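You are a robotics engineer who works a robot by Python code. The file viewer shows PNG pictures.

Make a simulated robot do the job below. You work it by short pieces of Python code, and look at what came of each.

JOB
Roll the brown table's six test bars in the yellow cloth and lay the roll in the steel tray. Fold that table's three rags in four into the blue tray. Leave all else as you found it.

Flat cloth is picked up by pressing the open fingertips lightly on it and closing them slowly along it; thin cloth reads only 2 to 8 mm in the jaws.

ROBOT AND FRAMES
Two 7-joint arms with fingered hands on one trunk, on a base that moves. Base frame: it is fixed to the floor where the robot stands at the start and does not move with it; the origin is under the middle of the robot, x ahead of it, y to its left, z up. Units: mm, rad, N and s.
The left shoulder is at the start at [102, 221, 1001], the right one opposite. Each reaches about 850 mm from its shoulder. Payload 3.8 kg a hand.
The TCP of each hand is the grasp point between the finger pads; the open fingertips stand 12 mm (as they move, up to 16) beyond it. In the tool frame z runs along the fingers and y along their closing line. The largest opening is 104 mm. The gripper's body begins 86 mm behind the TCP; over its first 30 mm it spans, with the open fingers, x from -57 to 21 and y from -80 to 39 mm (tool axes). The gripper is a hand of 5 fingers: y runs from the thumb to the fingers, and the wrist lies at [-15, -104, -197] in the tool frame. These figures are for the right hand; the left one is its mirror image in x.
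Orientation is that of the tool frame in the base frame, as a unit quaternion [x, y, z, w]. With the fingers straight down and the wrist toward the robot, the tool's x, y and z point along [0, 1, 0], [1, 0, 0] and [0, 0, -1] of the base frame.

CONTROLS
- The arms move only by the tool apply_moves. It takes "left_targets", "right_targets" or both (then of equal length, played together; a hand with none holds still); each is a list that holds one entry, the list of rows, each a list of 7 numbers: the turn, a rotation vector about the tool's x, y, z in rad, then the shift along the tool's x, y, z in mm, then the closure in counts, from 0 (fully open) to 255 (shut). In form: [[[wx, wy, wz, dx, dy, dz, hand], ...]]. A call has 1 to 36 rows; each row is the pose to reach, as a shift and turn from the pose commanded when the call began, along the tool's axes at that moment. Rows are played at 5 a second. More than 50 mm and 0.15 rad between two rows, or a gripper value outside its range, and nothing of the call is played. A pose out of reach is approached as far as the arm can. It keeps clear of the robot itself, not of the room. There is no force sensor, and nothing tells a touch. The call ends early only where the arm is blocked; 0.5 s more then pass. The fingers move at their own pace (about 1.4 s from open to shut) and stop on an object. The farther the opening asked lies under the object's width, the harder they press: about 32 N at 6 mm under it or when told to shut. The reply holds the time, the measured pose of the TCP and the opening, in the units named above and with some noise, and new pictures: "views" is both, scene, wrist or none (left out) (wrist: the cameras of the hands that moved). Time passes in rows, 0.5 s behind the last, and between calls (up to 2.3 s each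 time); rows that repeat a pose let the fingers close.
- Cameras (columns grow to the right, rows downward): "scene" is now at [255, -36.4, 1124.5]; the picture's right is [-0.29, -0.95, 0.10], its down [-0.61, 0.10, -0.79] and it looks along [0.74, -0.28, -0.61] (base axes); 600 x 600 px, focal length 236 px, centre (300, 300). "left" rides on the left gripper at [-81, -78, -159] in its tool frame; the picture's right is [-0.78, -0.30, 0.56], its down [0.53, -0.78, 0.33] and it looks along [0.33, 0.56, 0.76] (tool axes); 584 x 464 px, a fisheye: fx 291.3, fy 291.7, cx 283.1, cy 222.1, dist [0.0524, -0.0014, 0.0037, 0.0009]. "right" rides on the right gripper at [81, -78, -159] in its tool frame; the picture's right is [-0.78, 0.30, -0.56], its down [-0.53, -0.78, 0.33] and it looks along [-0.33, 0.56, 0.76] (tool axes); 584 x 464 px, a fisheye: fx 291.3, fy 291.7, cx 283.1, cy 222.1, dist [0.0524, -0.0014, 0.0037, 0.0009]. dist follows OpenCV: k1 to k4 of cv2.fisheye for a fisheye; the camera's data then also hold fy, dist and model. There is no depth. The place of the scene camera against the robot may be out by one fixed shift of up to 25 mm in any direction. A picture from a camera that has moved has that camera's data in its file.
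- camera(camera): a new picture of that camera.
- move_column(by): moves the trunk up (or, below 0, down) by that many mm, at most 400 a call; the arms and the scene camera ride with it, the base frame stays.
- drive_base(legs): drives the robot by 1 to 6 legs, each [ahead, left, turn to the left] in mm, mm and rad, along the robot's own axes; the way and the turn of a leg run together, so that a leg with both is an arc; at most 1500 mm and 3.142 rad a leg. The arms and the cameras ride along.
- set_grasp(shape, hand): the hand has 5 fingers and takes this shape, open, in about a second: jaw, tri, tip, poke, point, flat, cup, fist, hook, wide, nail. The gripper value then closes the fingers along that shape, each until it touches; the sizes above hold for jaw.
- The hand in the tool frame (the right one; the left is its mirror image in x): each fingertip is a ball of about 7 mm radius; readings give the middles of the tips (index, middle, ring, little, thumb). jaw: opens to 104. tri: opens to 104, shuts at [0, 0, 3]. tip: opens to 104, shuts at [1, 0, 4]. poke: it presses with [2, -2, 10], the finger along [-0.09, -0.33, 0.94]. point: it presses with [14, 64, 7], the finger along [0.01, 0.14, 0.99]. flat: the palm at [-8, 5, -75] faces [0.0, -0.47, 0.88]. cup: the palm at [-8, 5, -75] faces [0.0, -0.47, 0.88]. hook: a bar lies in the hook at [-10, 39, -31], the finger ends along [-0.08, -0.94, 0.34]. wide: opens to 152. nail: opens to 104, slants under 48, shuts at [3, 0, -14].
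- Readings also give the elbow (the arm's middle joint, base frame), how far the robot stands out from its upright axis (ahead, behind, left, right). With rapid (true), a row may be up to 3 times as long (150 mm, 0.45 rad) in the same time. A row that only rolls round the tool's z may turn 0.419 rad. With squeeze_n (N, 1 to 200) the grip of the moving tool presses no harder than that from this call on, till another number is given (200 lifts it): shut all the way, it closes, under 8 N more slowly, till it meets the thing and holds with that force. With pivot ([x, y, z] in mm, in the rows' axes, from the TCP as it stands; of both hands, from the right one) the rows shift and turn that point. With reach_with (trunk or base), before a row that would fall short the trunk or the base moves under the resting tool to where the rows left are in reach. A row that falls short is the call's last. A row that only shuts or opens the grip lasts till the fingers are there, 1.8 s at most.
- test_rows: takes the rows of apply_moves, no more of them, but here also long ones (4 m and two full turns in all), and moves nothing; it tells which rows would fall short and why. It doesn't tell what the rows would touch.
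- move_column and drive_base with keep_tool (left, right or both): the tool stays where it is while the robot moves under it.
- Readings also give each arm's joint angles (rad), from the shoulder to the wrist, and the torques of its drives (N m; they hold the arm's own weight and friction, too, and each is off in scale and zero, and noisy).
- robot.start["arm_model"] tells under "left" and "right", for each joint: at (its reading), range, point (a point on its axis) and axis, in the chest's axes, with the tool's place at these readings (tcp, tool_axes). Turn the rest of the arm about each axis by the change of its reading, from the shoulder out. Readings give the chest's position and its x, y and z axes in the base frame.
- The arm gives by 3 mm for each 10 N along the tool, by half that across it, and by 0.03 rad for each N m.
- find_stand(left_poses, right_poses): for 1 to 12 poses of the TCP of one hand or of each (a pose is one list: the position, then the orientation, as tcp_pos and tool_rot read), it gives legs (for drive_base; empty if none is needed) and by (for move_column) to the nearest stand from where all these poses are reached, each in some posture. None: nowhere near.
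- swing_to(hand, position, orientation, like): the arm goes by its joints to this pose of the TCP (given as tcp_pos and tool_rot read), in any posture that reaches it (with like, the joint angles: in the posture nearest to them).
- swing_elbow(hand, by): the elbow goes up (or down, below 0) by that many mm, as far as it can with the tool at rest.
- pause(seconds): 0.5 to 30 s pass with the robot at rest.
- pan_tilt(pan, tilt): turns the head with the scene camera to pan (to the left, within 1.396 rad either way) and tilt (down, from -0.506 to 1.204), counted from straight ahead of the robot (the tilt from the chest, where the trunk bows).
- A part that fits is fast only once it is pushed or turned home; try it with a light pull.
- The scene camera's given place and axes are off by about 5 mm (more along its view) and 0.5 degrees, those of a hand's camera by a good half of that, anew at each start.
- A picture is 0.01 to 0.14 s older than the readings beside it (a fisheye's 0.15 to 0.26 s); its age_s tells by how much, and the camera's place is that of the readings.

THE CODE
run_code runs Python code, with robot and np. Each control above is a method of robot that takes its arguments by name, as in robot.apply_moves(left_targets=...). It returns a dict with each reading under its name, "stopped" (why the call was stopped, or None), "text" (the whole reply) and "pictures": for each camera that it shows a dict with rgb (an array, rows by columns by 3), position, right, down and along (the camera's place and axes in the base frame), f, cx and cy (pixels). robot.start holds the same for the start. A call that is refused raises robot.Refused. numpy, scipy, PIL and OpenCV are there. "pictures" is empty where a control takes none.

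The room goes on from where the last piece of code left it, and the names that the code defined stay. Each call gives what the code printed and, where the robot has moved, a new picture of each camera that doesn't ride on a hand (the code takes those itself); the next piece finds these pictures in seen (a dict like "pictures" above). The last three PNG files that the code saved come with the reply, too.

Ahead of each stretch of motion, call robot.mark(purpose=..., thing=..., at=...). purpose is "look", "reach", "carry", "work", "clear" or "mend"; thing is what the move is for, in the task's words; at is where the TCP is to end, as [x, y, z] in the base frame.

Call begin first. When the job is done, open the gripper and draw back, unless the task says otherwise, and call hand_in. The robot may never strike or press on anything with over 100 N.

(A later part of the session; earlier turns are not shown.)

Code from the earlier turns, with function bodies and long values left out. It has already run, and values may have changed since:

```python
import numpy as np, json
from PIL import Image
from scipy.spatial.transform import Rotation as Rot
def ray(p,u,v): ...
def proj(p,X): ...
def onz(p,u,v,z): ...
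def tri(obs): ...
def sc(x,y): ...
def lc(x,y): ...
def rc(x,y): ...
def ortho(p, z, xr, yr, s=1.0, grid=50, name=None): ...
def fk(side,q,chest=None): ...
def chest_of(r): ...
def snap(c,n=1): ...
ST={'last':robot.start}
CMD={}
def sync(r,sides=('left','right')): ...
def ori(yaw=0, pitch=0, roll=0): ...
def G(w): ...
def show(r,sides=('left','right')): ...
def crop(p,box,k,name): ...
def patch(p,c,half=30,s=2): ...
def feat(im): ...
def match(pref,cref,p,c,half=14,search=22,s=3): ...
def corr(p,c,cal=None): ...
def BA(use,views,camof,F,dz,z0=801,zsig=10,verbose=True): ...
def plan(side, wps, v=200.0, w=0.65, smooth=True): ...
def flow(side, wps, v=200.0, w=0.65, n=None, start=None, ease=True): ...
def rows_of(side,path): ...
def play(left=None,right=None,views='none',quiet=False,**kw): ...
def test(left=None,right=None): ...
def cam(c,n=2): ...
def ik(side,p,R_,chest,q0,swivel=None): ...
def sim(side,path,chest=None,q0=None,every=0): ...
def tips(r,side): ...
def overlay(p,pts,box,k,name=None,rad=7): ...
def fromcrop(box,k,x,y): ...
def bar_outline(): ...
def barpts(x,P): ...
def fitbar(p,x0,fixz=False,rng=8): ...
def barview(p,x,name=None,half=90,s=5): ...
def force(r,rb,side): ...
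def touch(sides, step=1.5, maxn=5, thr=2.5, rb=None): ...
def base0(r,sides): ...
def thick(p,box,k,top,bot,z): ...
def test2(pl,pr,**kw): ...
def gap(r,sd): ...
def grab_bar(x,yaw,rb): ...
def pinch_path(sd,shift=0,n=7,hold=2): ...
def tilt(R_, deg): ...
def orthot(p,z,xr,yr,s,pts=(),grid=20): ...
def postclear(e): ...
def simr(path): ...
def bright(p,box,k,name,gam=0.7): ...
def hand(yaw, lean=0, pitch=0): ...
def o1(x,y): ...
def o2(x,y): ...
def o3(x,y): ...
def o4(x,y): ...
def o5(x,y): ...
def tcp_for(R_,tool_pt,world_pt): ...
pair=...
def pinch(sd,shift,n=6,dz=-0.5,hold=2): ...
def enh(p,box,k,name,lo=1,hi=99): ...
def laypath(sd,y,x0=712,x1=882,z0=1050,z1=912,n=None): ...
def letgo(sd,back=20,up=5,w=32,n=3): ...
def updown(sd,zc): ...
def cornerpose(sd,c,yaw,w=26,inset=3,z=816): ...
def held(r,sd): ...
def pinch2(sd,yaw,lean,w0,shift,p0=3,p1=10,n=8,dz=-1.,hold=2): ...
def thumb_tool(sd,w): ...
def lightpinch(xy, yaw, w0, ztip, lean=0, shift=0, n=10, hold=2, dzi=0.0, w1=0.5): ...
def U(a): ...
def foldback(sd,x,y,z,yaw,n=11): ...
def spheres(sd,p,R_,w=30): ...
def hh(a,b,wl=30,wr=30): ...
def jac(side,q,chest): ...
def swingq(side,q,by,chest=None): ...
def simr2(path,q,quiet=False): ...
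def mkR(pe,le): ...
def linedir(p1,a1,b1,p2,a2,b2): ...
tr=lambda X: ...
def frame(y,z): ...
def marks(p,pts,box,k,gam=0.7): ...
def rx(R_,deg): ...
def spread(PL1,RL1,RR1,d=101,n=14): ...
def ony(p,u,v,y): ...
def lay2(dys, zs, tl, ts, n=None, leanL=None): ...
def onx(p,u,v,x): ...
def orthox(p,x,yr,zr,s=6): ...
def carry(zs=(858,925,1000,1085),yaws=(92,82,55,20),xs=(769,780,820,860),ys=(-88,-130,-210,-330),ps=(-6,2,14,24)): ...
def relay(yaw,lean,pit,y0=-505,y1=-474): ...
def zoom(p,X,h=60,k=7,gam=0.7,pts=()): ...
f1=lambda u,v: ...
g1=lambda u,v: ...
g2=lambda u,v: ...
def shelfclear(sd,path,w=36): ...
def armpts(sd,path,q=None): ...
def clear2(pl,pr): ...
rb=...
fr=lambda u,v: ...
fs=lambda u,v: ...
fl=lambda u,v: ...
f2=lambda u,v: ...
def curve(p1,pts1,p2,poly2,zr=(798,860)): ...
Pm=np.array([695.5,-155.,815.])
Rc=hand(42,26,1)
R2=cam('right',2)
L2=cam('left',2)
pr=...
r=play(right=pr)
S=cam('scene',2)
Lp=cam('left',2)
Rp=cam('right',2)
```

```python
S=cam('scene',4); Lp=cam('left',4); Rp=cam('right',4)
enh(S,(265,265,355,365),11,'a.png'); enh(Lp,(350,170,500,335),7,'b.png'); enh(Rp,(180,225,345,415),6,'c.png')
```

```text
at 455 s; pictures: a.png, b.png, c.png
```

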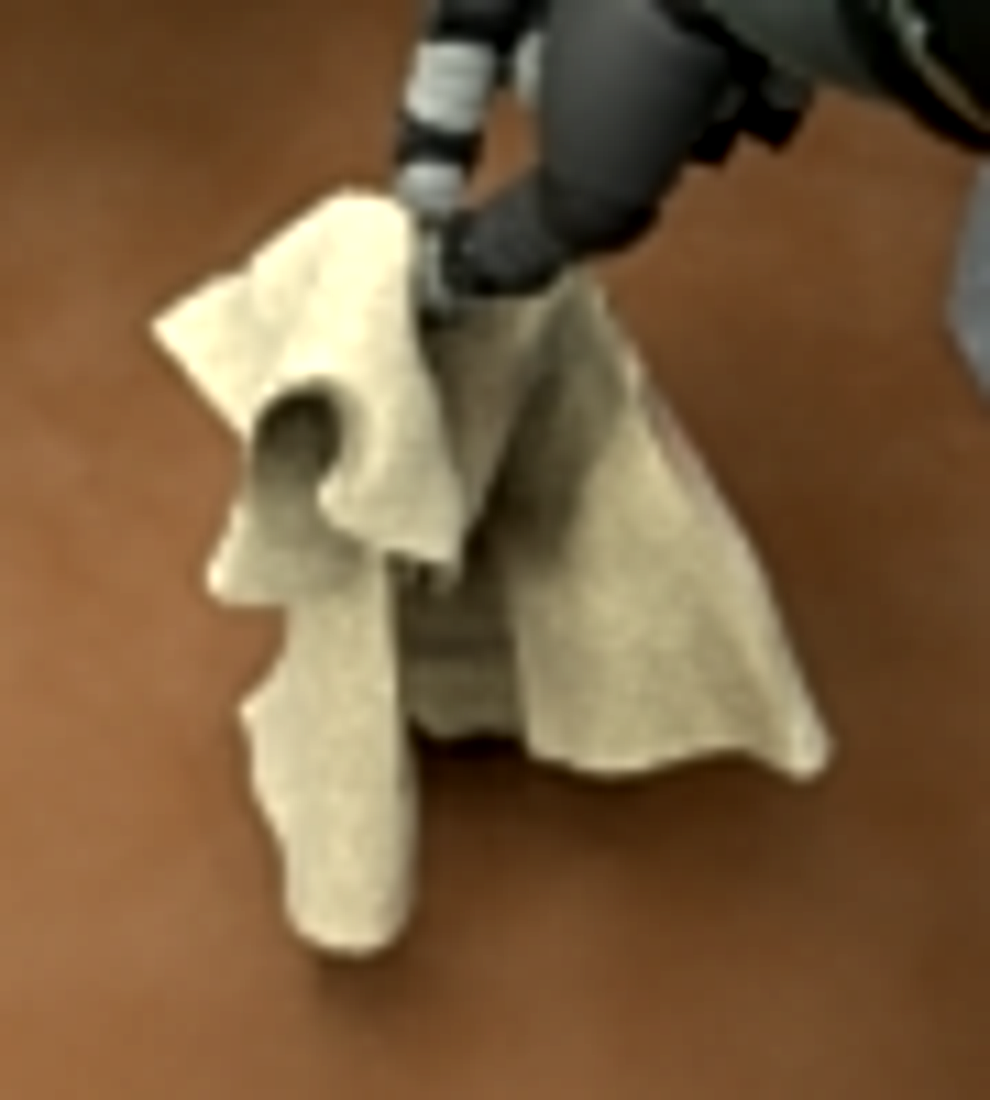

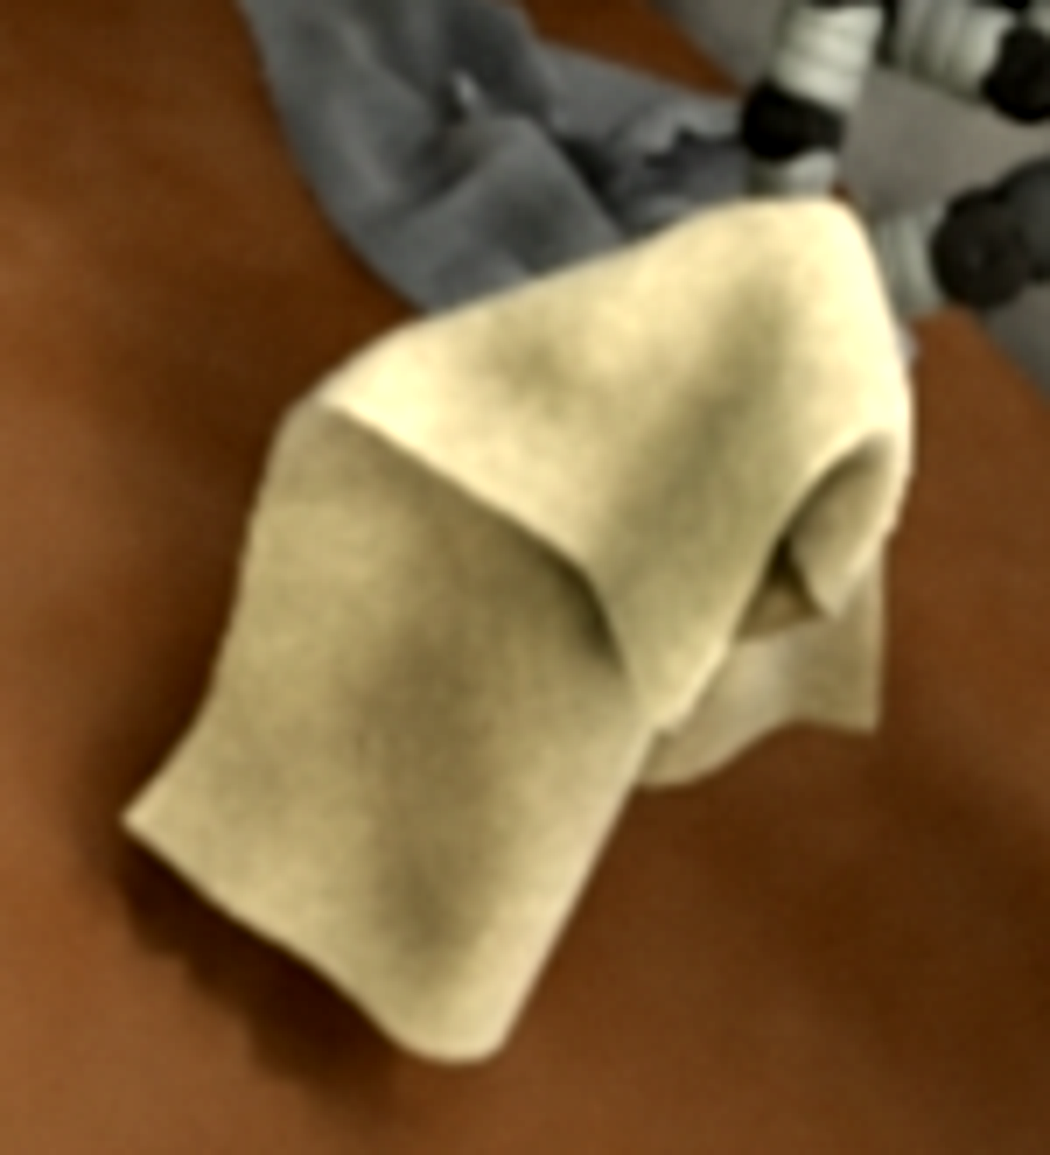

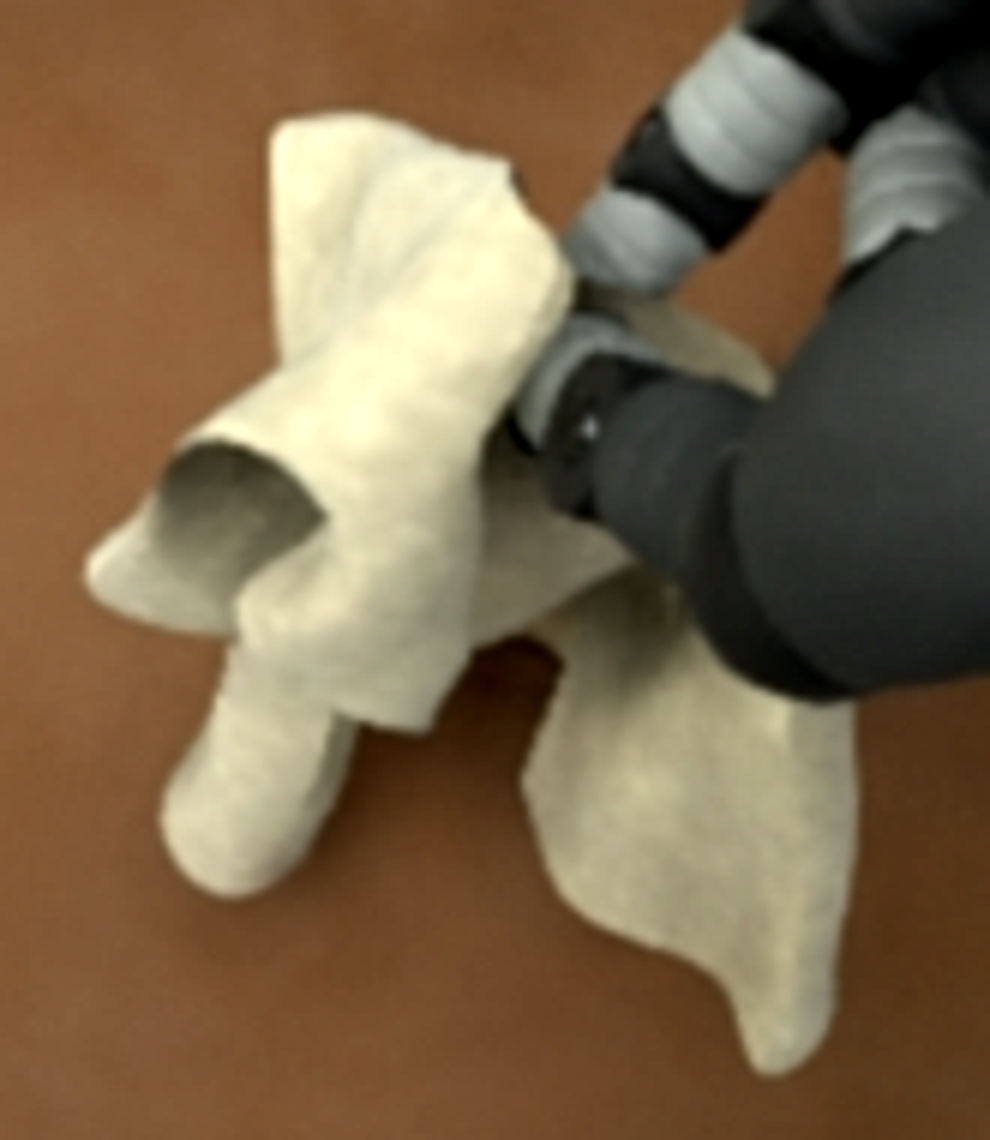

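```python
fs=lambda u,v:(S,265+u/11-.5,265+v/11-.5); fl=lambda u,v:(Lp,350+u/7-.5,170+v/7-.5); fr=lambda u,v:(Rp,180+u/6-.5,225+v/6-.5)
C_=dict(c1=[fl(123,820),fs(243,710)],hoodL=[fl(330,403),fs(152,325),fr(275,128)],lowfold=[fl(455,1060),fs(350,950),fr(235,893)],c2=[fl(872,730),fs(815,775),fr(775,1072)],c3=[fl(830,612),fs(452,565),fr(430,728)],c3b=[fl(830,612),fs(325,505),fr(240,615)],hoodtip=[fl(660,722),fs(213,585),fr(88,575)],arch=[fl(885,437),fs(315,382),fr(215,440)])
for k,o in C_.items(): print(k,*tri(o))
```

```text
c1 [ 757.34 -148.44  821.82] [1.1, 1.1]
hoodL [ 757.36 -134.16  953.56] [0.7, 1.5, 0.9]
lowfold [ 678.71 -176.66  835.94] [2.3, 4.3, 4.5]
c2 [ 685.04 -269.4   892.6 ] [2.2, 2.8, 1.2]
c3 [ 691.   -195.29  955.74] [1.3, 1.5, 1.1]
c3b [ 686.38 -170.69  975.32] [3.2, 3.4, 0.7]
hoodtip [ 687.49 -149.15  953.22] [1.3, 2.3, 1.6]
arch [ 693.38 -166.13 1003.9 ] [1.1, 3.6, 3.0]
at 455 s; pictures: none, as the robot has not moved
```

```python
P0,R0,_=CMD['right']; Rz=Rot.from_euler('z',50,degrees=True); P1=np.array([770.,-175,1092])
pr=flow('right',[dict(p=P1,R=Rz*R0,t=2.2)]); pr=[(P0+(P1-P0)*s,Rot.from_euler('z',50*s,degrees=True)*R0,CMD['right'][2]) for s in (1-np.cos(np.linspace(0,np.pi,13)[1:]))/2]
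pl=flow('left',[dict(p=[780,-60,942],R=hand(-20,76,0),g=G(46),t=2.4)],n=12)
m=simr(pr); sim('left',pl); print(clear2(pl,pr))
if test2(pl,pr) and m>105:
    robot.mark(purpose='mend',thing='cream rag, a corner',at=[752,-139,926])
    r=play(left=pl,right=pr); print(held(r,'right'))
    r=robot.pause(seconds=1.0); ST['last']=r
    S=cam('scene',3); Lp=cam('left',3); Rp=cam('right',3)
    crop(S,(220,190,400,390),5,'a.png')
    pair(Lp,Rp,'b.png',bl=(150,60,584,464),br=(60,60,494,464),k=2)
```

```text
post clearance of the elbow centre 187 at [ 449.21 -435.1   965.14] end elbow [ 553.81 -414.05 1043.2 ] q [0.83, 0.26, -0.13, 1.64, 1.14, -1.8, -0.13] err 0.0
left end elbow [ 376.89  194.11 1015.55] wrist [ 697.26  122.43 1041.48] q [0.63, 0.47, -0.6, 1.47, 1.49, -0.89, 0.13] worst 0.0 min-y elbow [ 376.89  194.11 1015.55]
([183, 176, 169, 162, 157, 155, 154, 155, 157, 158, 160, 161], -495)
12 every row is in reach
t 458.3 stopped None base [253.9, -176.8, 0.202] chest [244.6, -178.6, 1229.3] out [600.0, 360.0, 420.0, 370.0]
  left [781.  -59.7 941.4] err [ 1.   0.3 -0.6] [-0.003, 0.001, -0.0] w 46.0 elbow [377.0, 194.1, 1014.0] q [0.632, 0.469, -0.597, 1.47, 1.487, -0.89, 0.131]
  right [ 770.6 -175.7 1090.4] err [ 0.6 -0.7 -1.6] [-0.002, -0.0, 0.008] w 10.1 elbow [555.2, -427.0, 1045.9] q [0.831, 0.311, -0.171, 1.641, 1.187, -1.759, -0.101]
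14.0
at 462 s; pictures: scene, a.png, b.png
```

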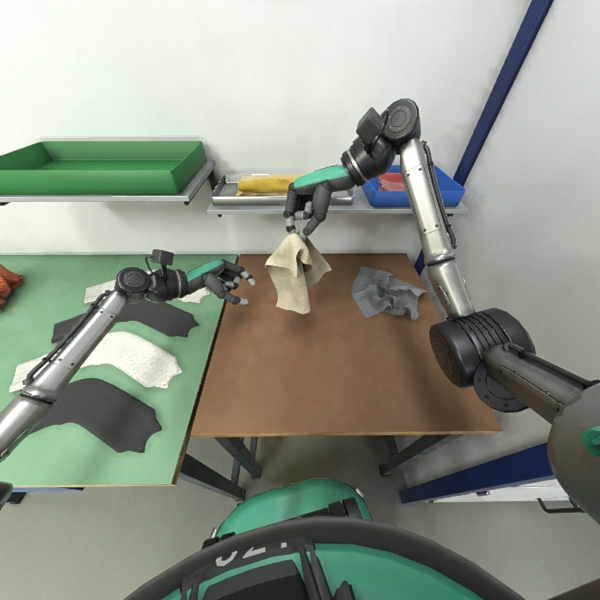

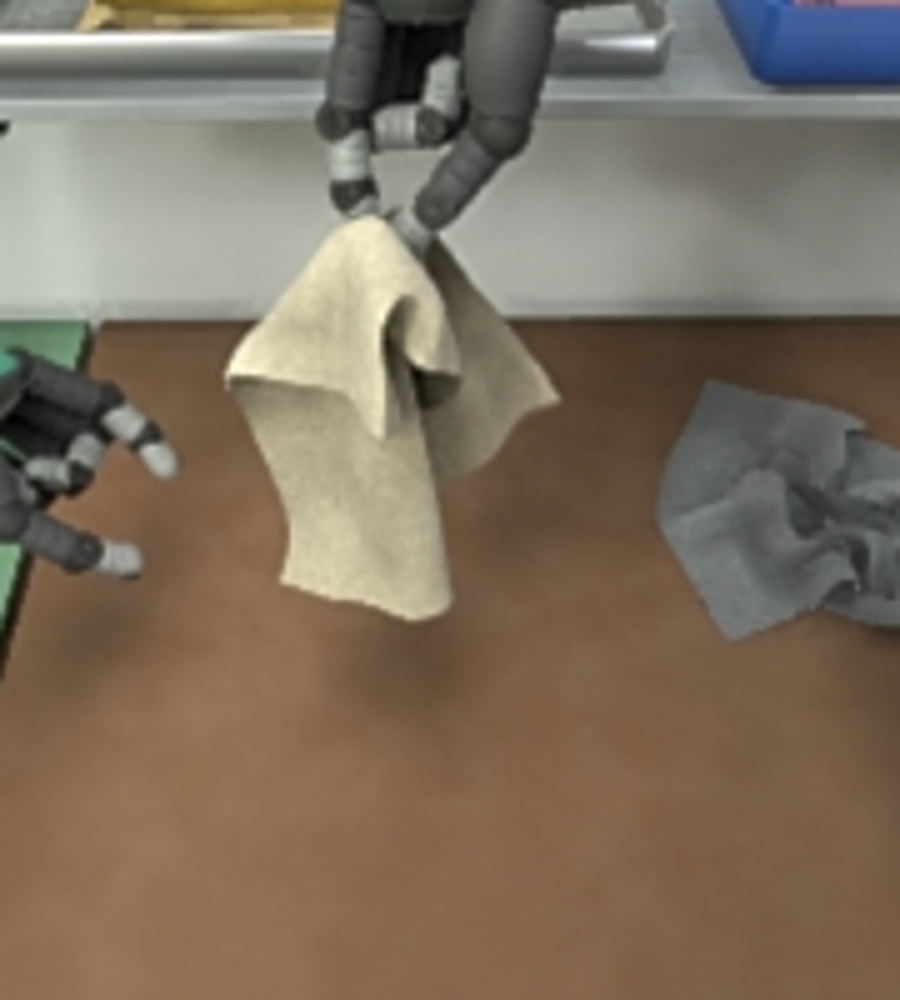

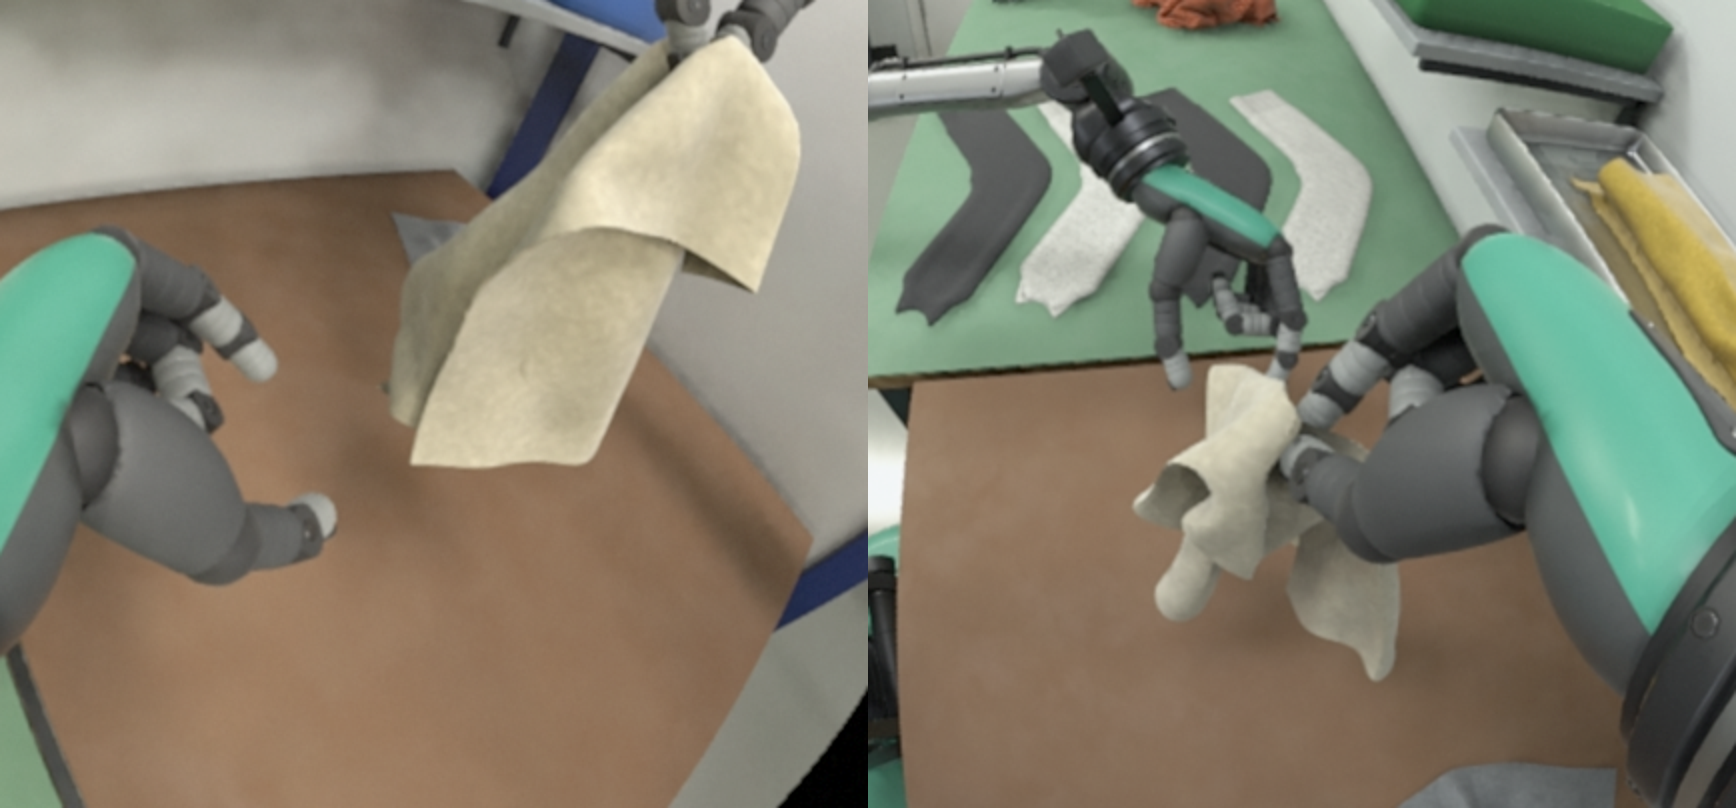

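```python
c1,e=tri([(Lp,355.8,291.3),(S,275.8,305.8)]); print(c1,e)
lf,e=tri([(Lp,444,290),(S,303.5,313.5)]); print(lf,e)
side=curve(Lp,[(150+u/2,60+v/2) for u,v in((422,415),(445,360),(470,305),(510,262))],S,[(220+u/5-.4,190+v/5-.4) for u,v in((281,581),(288,545),(282,500),(262,455),(240,410),(228,380))],zr=(880,1060)); print(side)
low=curve(Lp,[(150+u/2,60+v/2) for u,v in((450,464),(490,466),(540,462))],S,[(220+u/5-.4,190+v/5-.4) for u,v in((281,581),(320,597),(360,603),(400,617),(420,620))],zr=(880,960)); print(low)
for z in(900,915,930): print(z,onz(Lp,150+405/2,60+425/2,z))
```

```text
[ 759.32 -125.76  911.12] [1.4, 1.4]
[ 716.19 -190.6   932.54] [1.6, 1.6]
[[ 769.3  -130.31  927.5 ]
 [ 773.22 -127.78  958.25]
 [ 772.88 -120.16  989.  ]
 [ 766.49 -115.21 1014.  ]]
[[ 745.91 -127.51  925.75]
 [ 733.95 -129.42  940.25]
 [ 725.35 -155.85  938.  ]]
900 [ 779.45 -144.38  900.  ]
915 [ 773.31 -130.81  915.  ]
930 [ 767.17 -117.24  930.  ]
at 462 s; pictures: none, as the robot has not moved
```

```python
Gp=np.array([754.,-141.,931.]); Rg=hand(-30,76,0); d=Rg.apply([0,0,1])
pl=flow('left',[dict(p=Gp-40*d,R=Rg,g=G(42),t=0.6),dict(p=Gp,t=0.6)],v=90)
robot.mark(purpose='mend',thing='cream rag, a corner',at=Gp.tolist())
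r=play(left=pl,quiet=True); La=cam('left',2); Sa=cam('scene',2)
T=tips(r,'left'); print(T[[0,4]])
Image.fromarray(np.hstack([marks(La,[T[0],T[4],Gp],(220,170,420,370),5,1),marks(Sa,[T[0],T[4],Gp],(235,250,335,350),10,1)])).save('a.png')
```

```text
[[ 779.75 -152.95  931.12]
 [ 727.37 -132.94  926.03]]
at 465 s; pictures: scene, a.png
```

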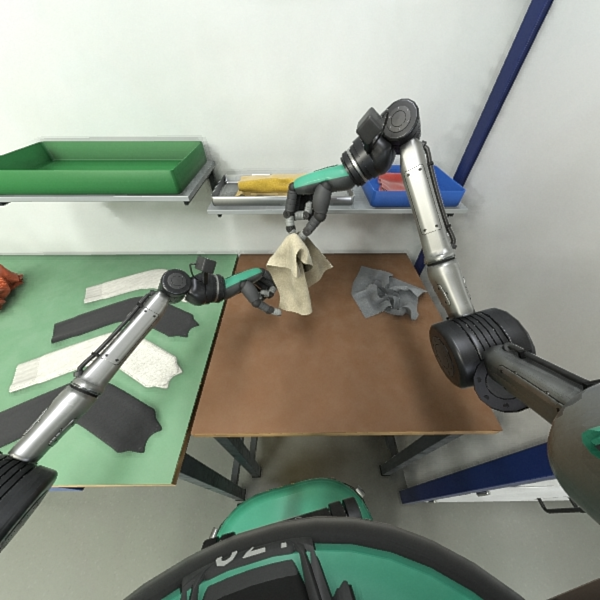

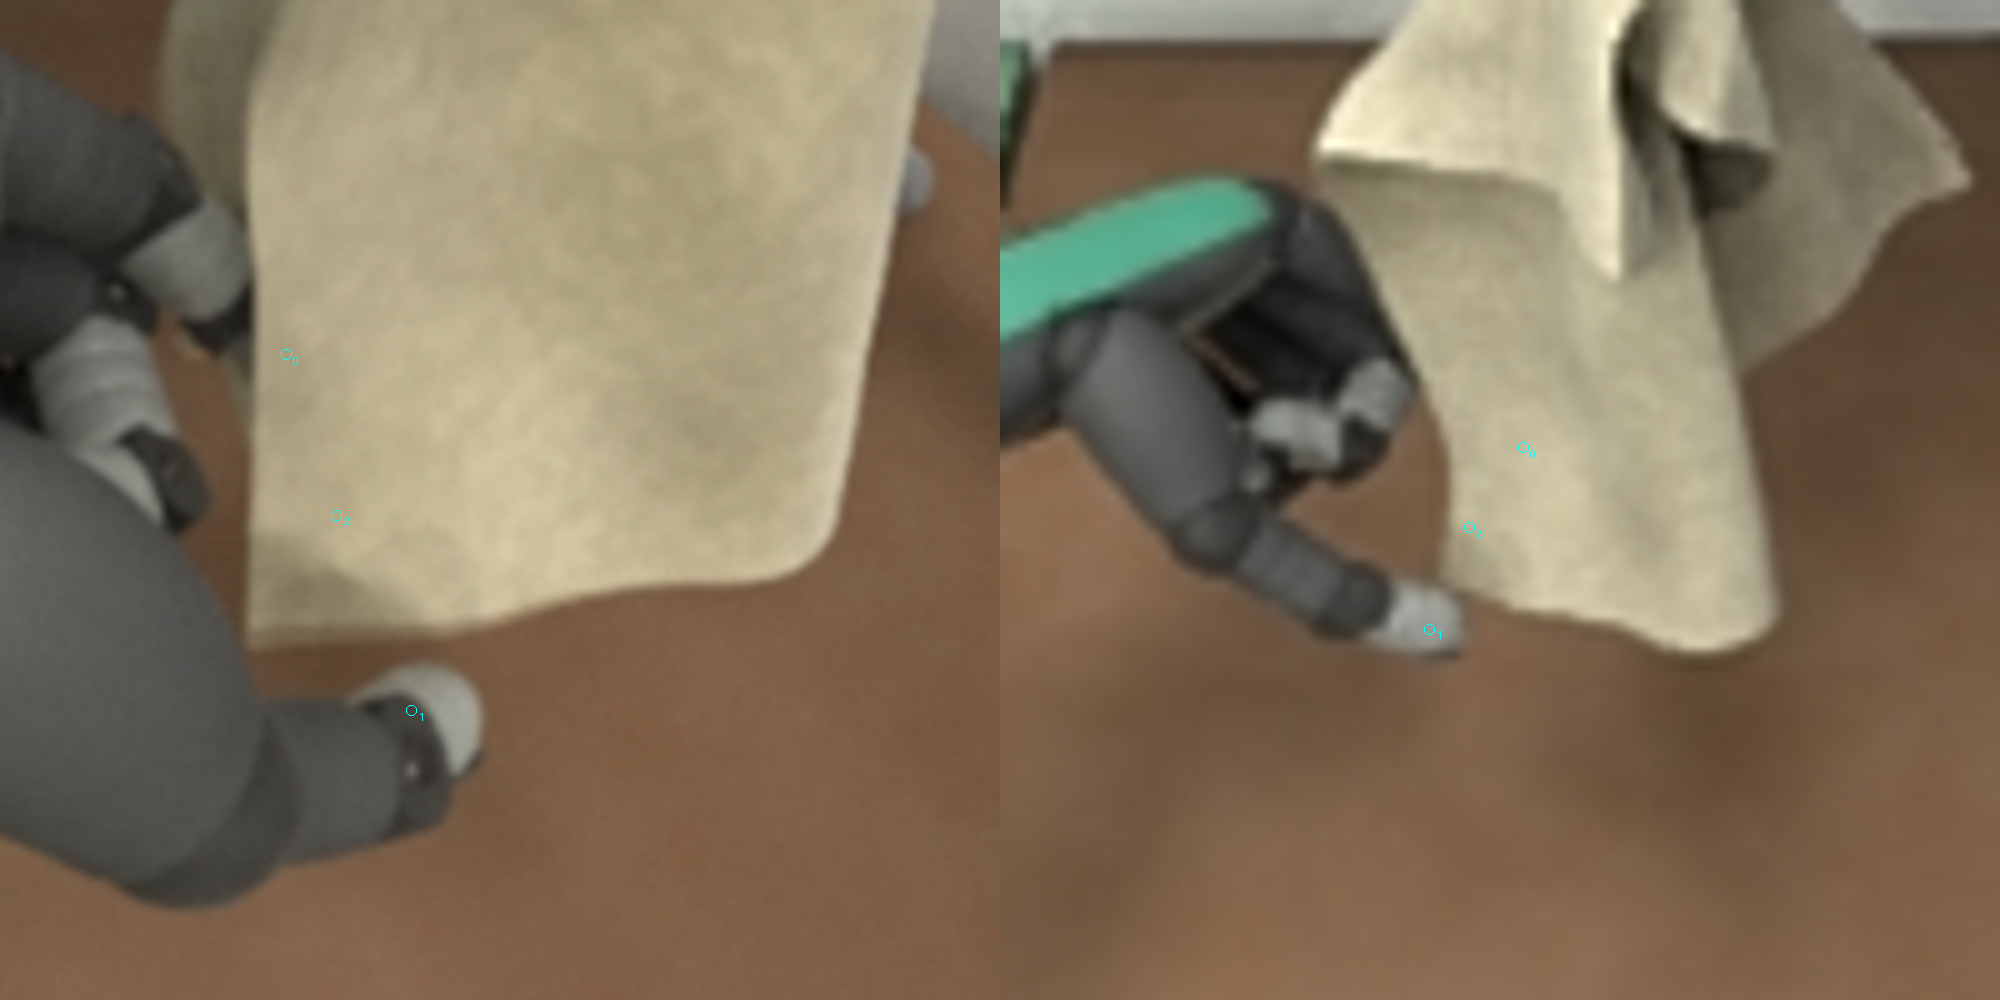

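```python
r=play(left=plan('left',[dict(p=Gp+5*d+[0,0,2],g=G(30),n=2),dict(g=G(0.5),n=4,hold=1)]),squeeze_n=14); print(held(r,'left'))
La=cam('left',2); Sa=cam('scene',2)
Image.fromarray(np.hstack([marks(La,[],(220,170,420,370),5,1),marks(Sa,[],(235,230,335,330),10,1)])).save('a.png')
```

```text
t 468.9 stopped None base [253.9, -176.7, 0.202] chest [244.6, -178.7, 1229.3] out [590.0, 360.0, 380.0, 370.0]
  left [ 754.  -144.2  929.8] err [ 1.1   0.59 -0.13] [-0.001, 0.002, -0.004] w 11.2 elbow [394.1, 159.8, 1006.0] q [0.651, 0.346, -0.695, 1.449, 1.463, -0.927, 0.084]
15.5
at 470 s; pictures: scene, a.png
```

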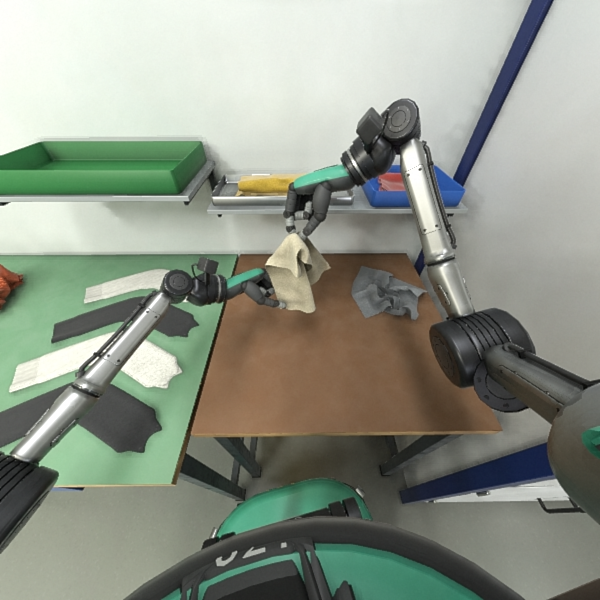

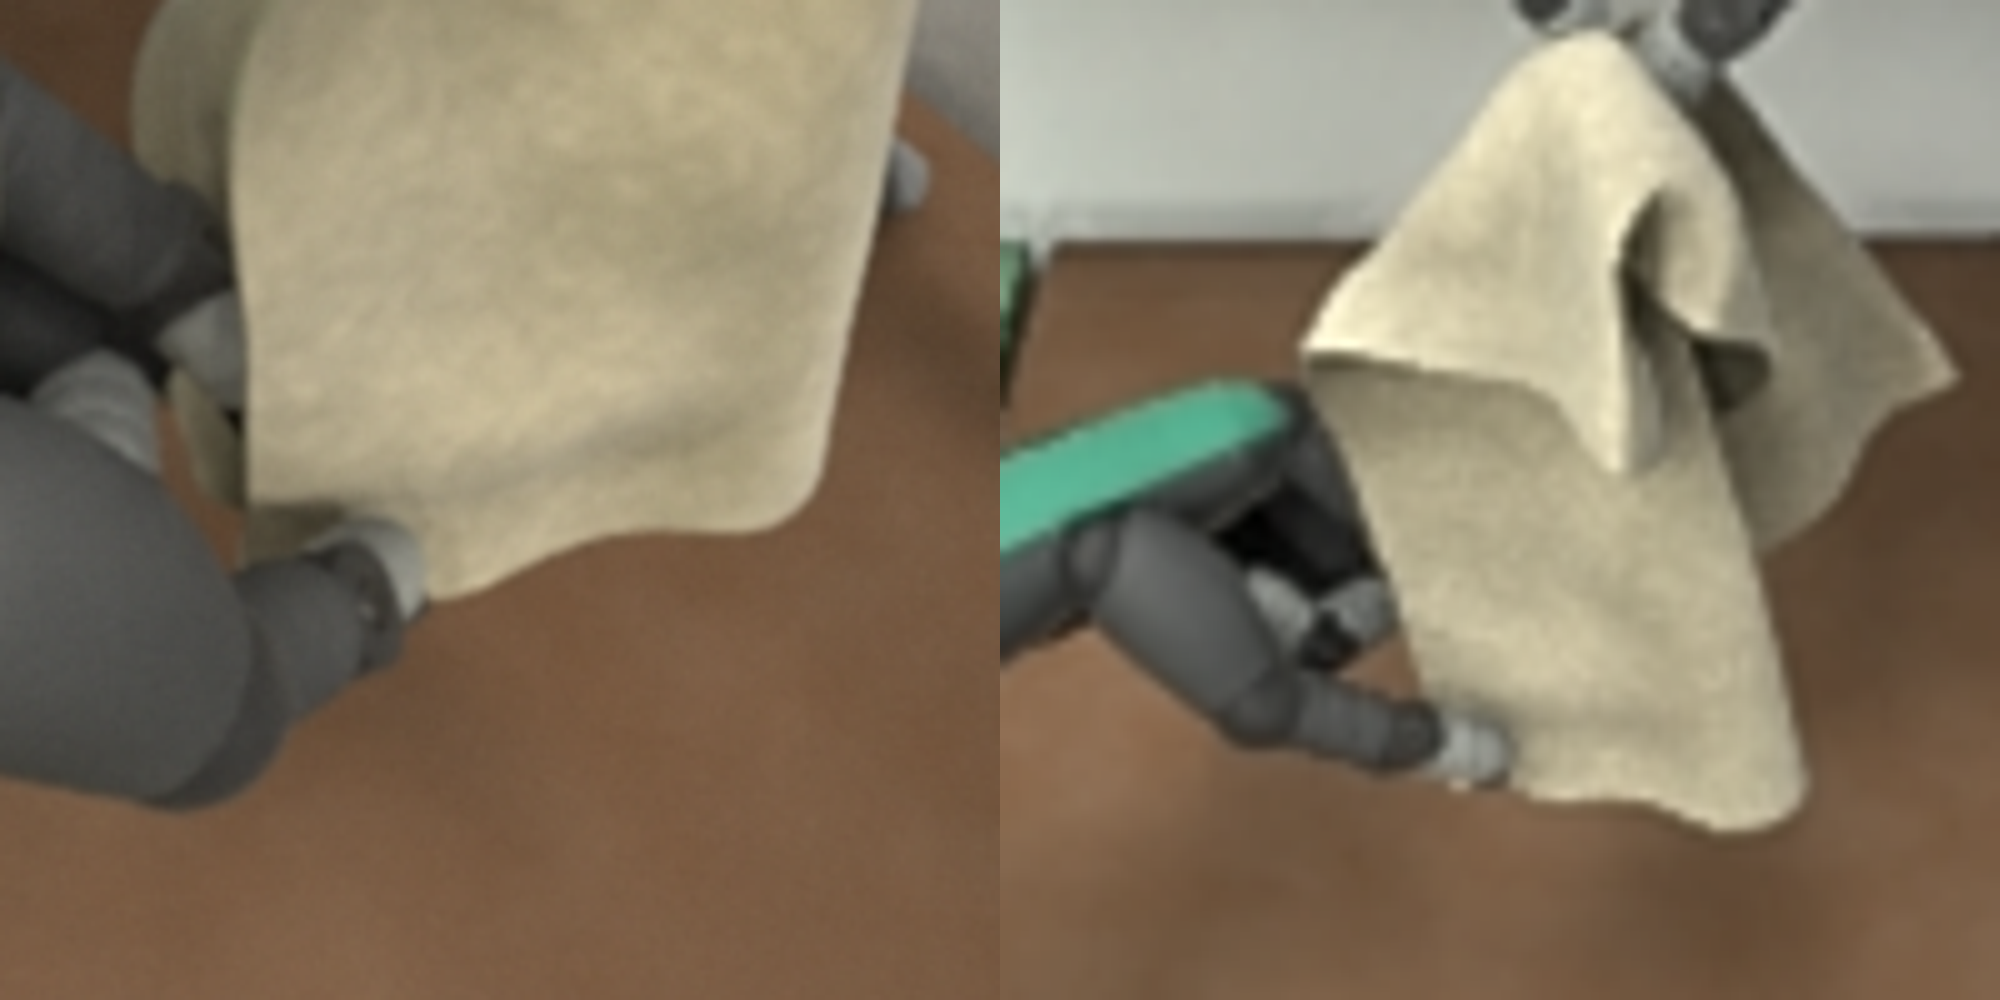

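```python
gR=CMD['right'][2]
pl=flow('left',[dict(p=[750,-115,985],R=hand(-24,55,4),t=0.8),dict(p=[748,-100,1060],R=hand(-18,32,10),t=0.8),dict(p=[746,-96,1120],R=hand(-14,12,16),t=0.8),dict(p=[745,-95,1178],R=hand(-10,-4,20),t=0.8)],n=16)
pr=flow('right',[dict(p=[772,-225,1075],R=hand(52,-24,6),g=gR,t=0.8),dict(p=[770,-250,1035],R=hand(42,-24,8),g=gR,t=0.8),dict(p=[775,-285,1020],R=hand(30,-26,10),g=G(34),t=0.8),dict(p=[780,-335,1000],R=hand(12,-34,10),g=G(44),t=0.8)],n=16)
print([int(np.linalg.norm(a[0]-b[0])) for a,b in zip(pl,pr)]); m=simr(pr); sim('left',pl); print(clear2(pl,pr))
if test2(pl,pr) and m>105 and min(clear2(pl,pr)[0])>15:
    robot.mark(purpose='mend',thing='cream rag, hang it by a corner',at=pl[-1][0].tolist())
    r=play(left=pl,right=pr); print(held(r,'left'))
    r=robot.pause(seconds=1.0); ST['last']=r
    S=cam('scene',2); Lp=cam('left',2); Rp=cam('right',2)
    crop(S,(190,150,410,370),5,'a.png')
    pair(Lp,Rp,'b.png',bl=(150,60,584,464),br=(0,60,434,464),k=2)
```

```text
[158, 152, 147, 143, 139, 137, 142, 153, 167, 182, 198, 215, 235, 255, 277, 300]
post clearance of the elbow centre 160 at [ 455.13 -462.38  973.48] end elbow [ 404.82 -457.16  952.49] q [0.19, 0.24, 0.48, 1.79, 1.34, -1.43, 0.03] err 0.0
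left end elbow [ 509.03  143.37 1164.3 ] wrist [ 566.45 -150.91 1300.54] q [1.38, 0.23, -1.14, 1.99, 0.22, -1.9, 0.69] worst 0.0 min-y elbow [ 509.03  143.37 1164.3 ]
([105, 104, 104, 103, 103, 105, 111, 123, 135, 149, 165, 183, 193, 196, 200, 205], -607)
16 every row is in reach
t 473.4 stopped None base [253.9, -176.8, 0.202] chest [244.8, -178.5, 1228.8] out [530.0, 360.0, 330.0, 510.0]
  left [ 746.2  -94.9 1177.5] err [ 1.2  0.1 -0.5] [-0.003, 0.001, -0.001] w 11.2 elbow [509.0, 142.9, 1164.0] q [1.377, 0.234, -1.138, 1.986, 0.213, -1.892, 0.686]
  right [ 780.4 -335.6  998.1] err [ 0.4 -0.6 -1.9] [0.002, -0.002, 0.0] w 42.4 elbow [394.1, -495.0, 961.9] q [0.129, 0.377, 0.396, 1.787, 1.461, -1.304, 0.047]
15.5
at 476 s; pictures: scene, a.png, b.png
```

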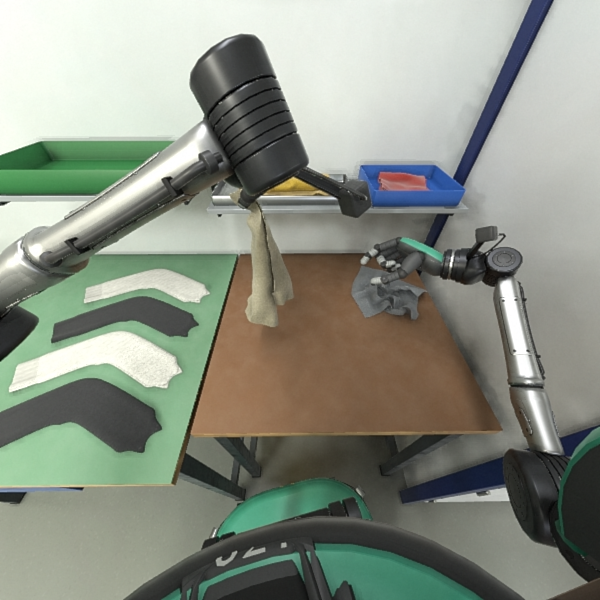

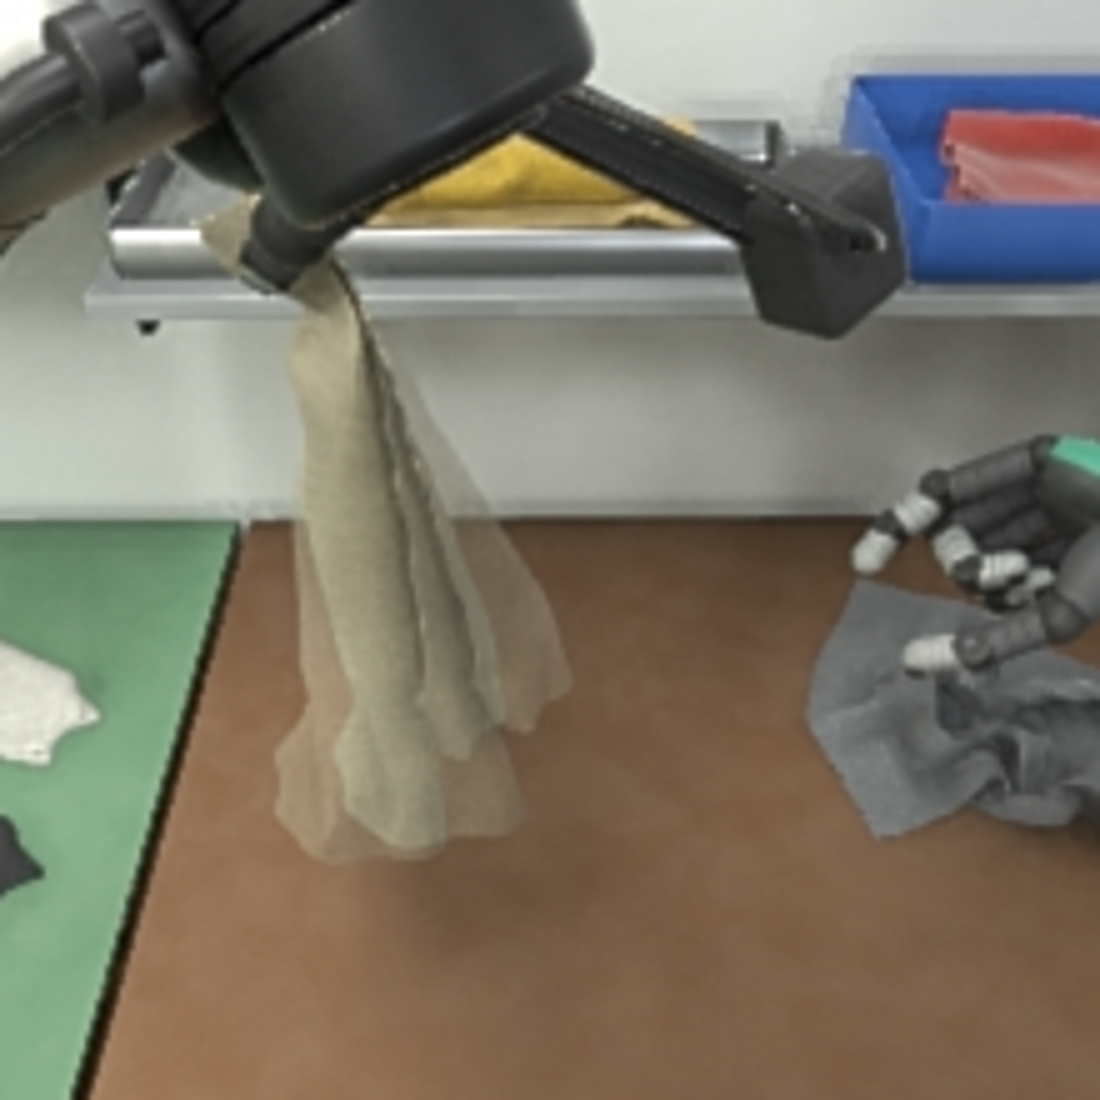

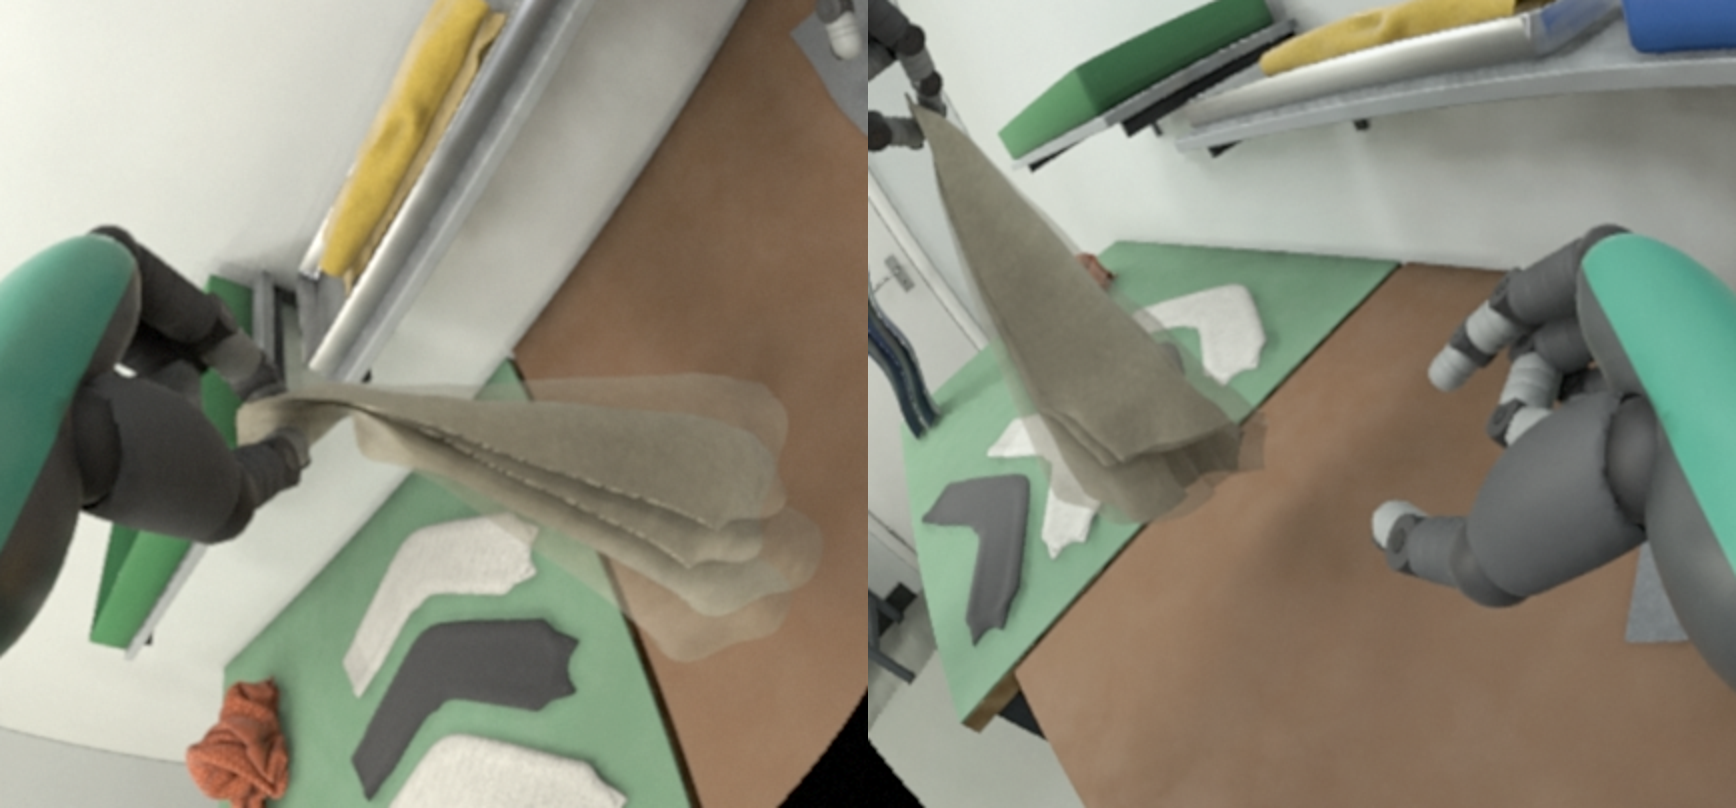

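```python
S=cam('scene',1); Lp=cam('left',1); Rp=cam('right',1); S2=cam('scene',1)
print(np.abs(S['rgb'][200:340,240:310].astype(int)-S2['rgb'][200:340,240:310]).mean())
S=cam('scene',2); Lp=cam('left',2); Rp=cam('right',2)
enh(S,(220,180,330,340),7,'a.png'); enh(Lp,(260,210,584,420),5,'b.png'); enh(Rp,(0,90,230,350),4,'c.png')
```

```text
4.165918367346939
at 481 s; pictures: a.png, b.png, c.png
```

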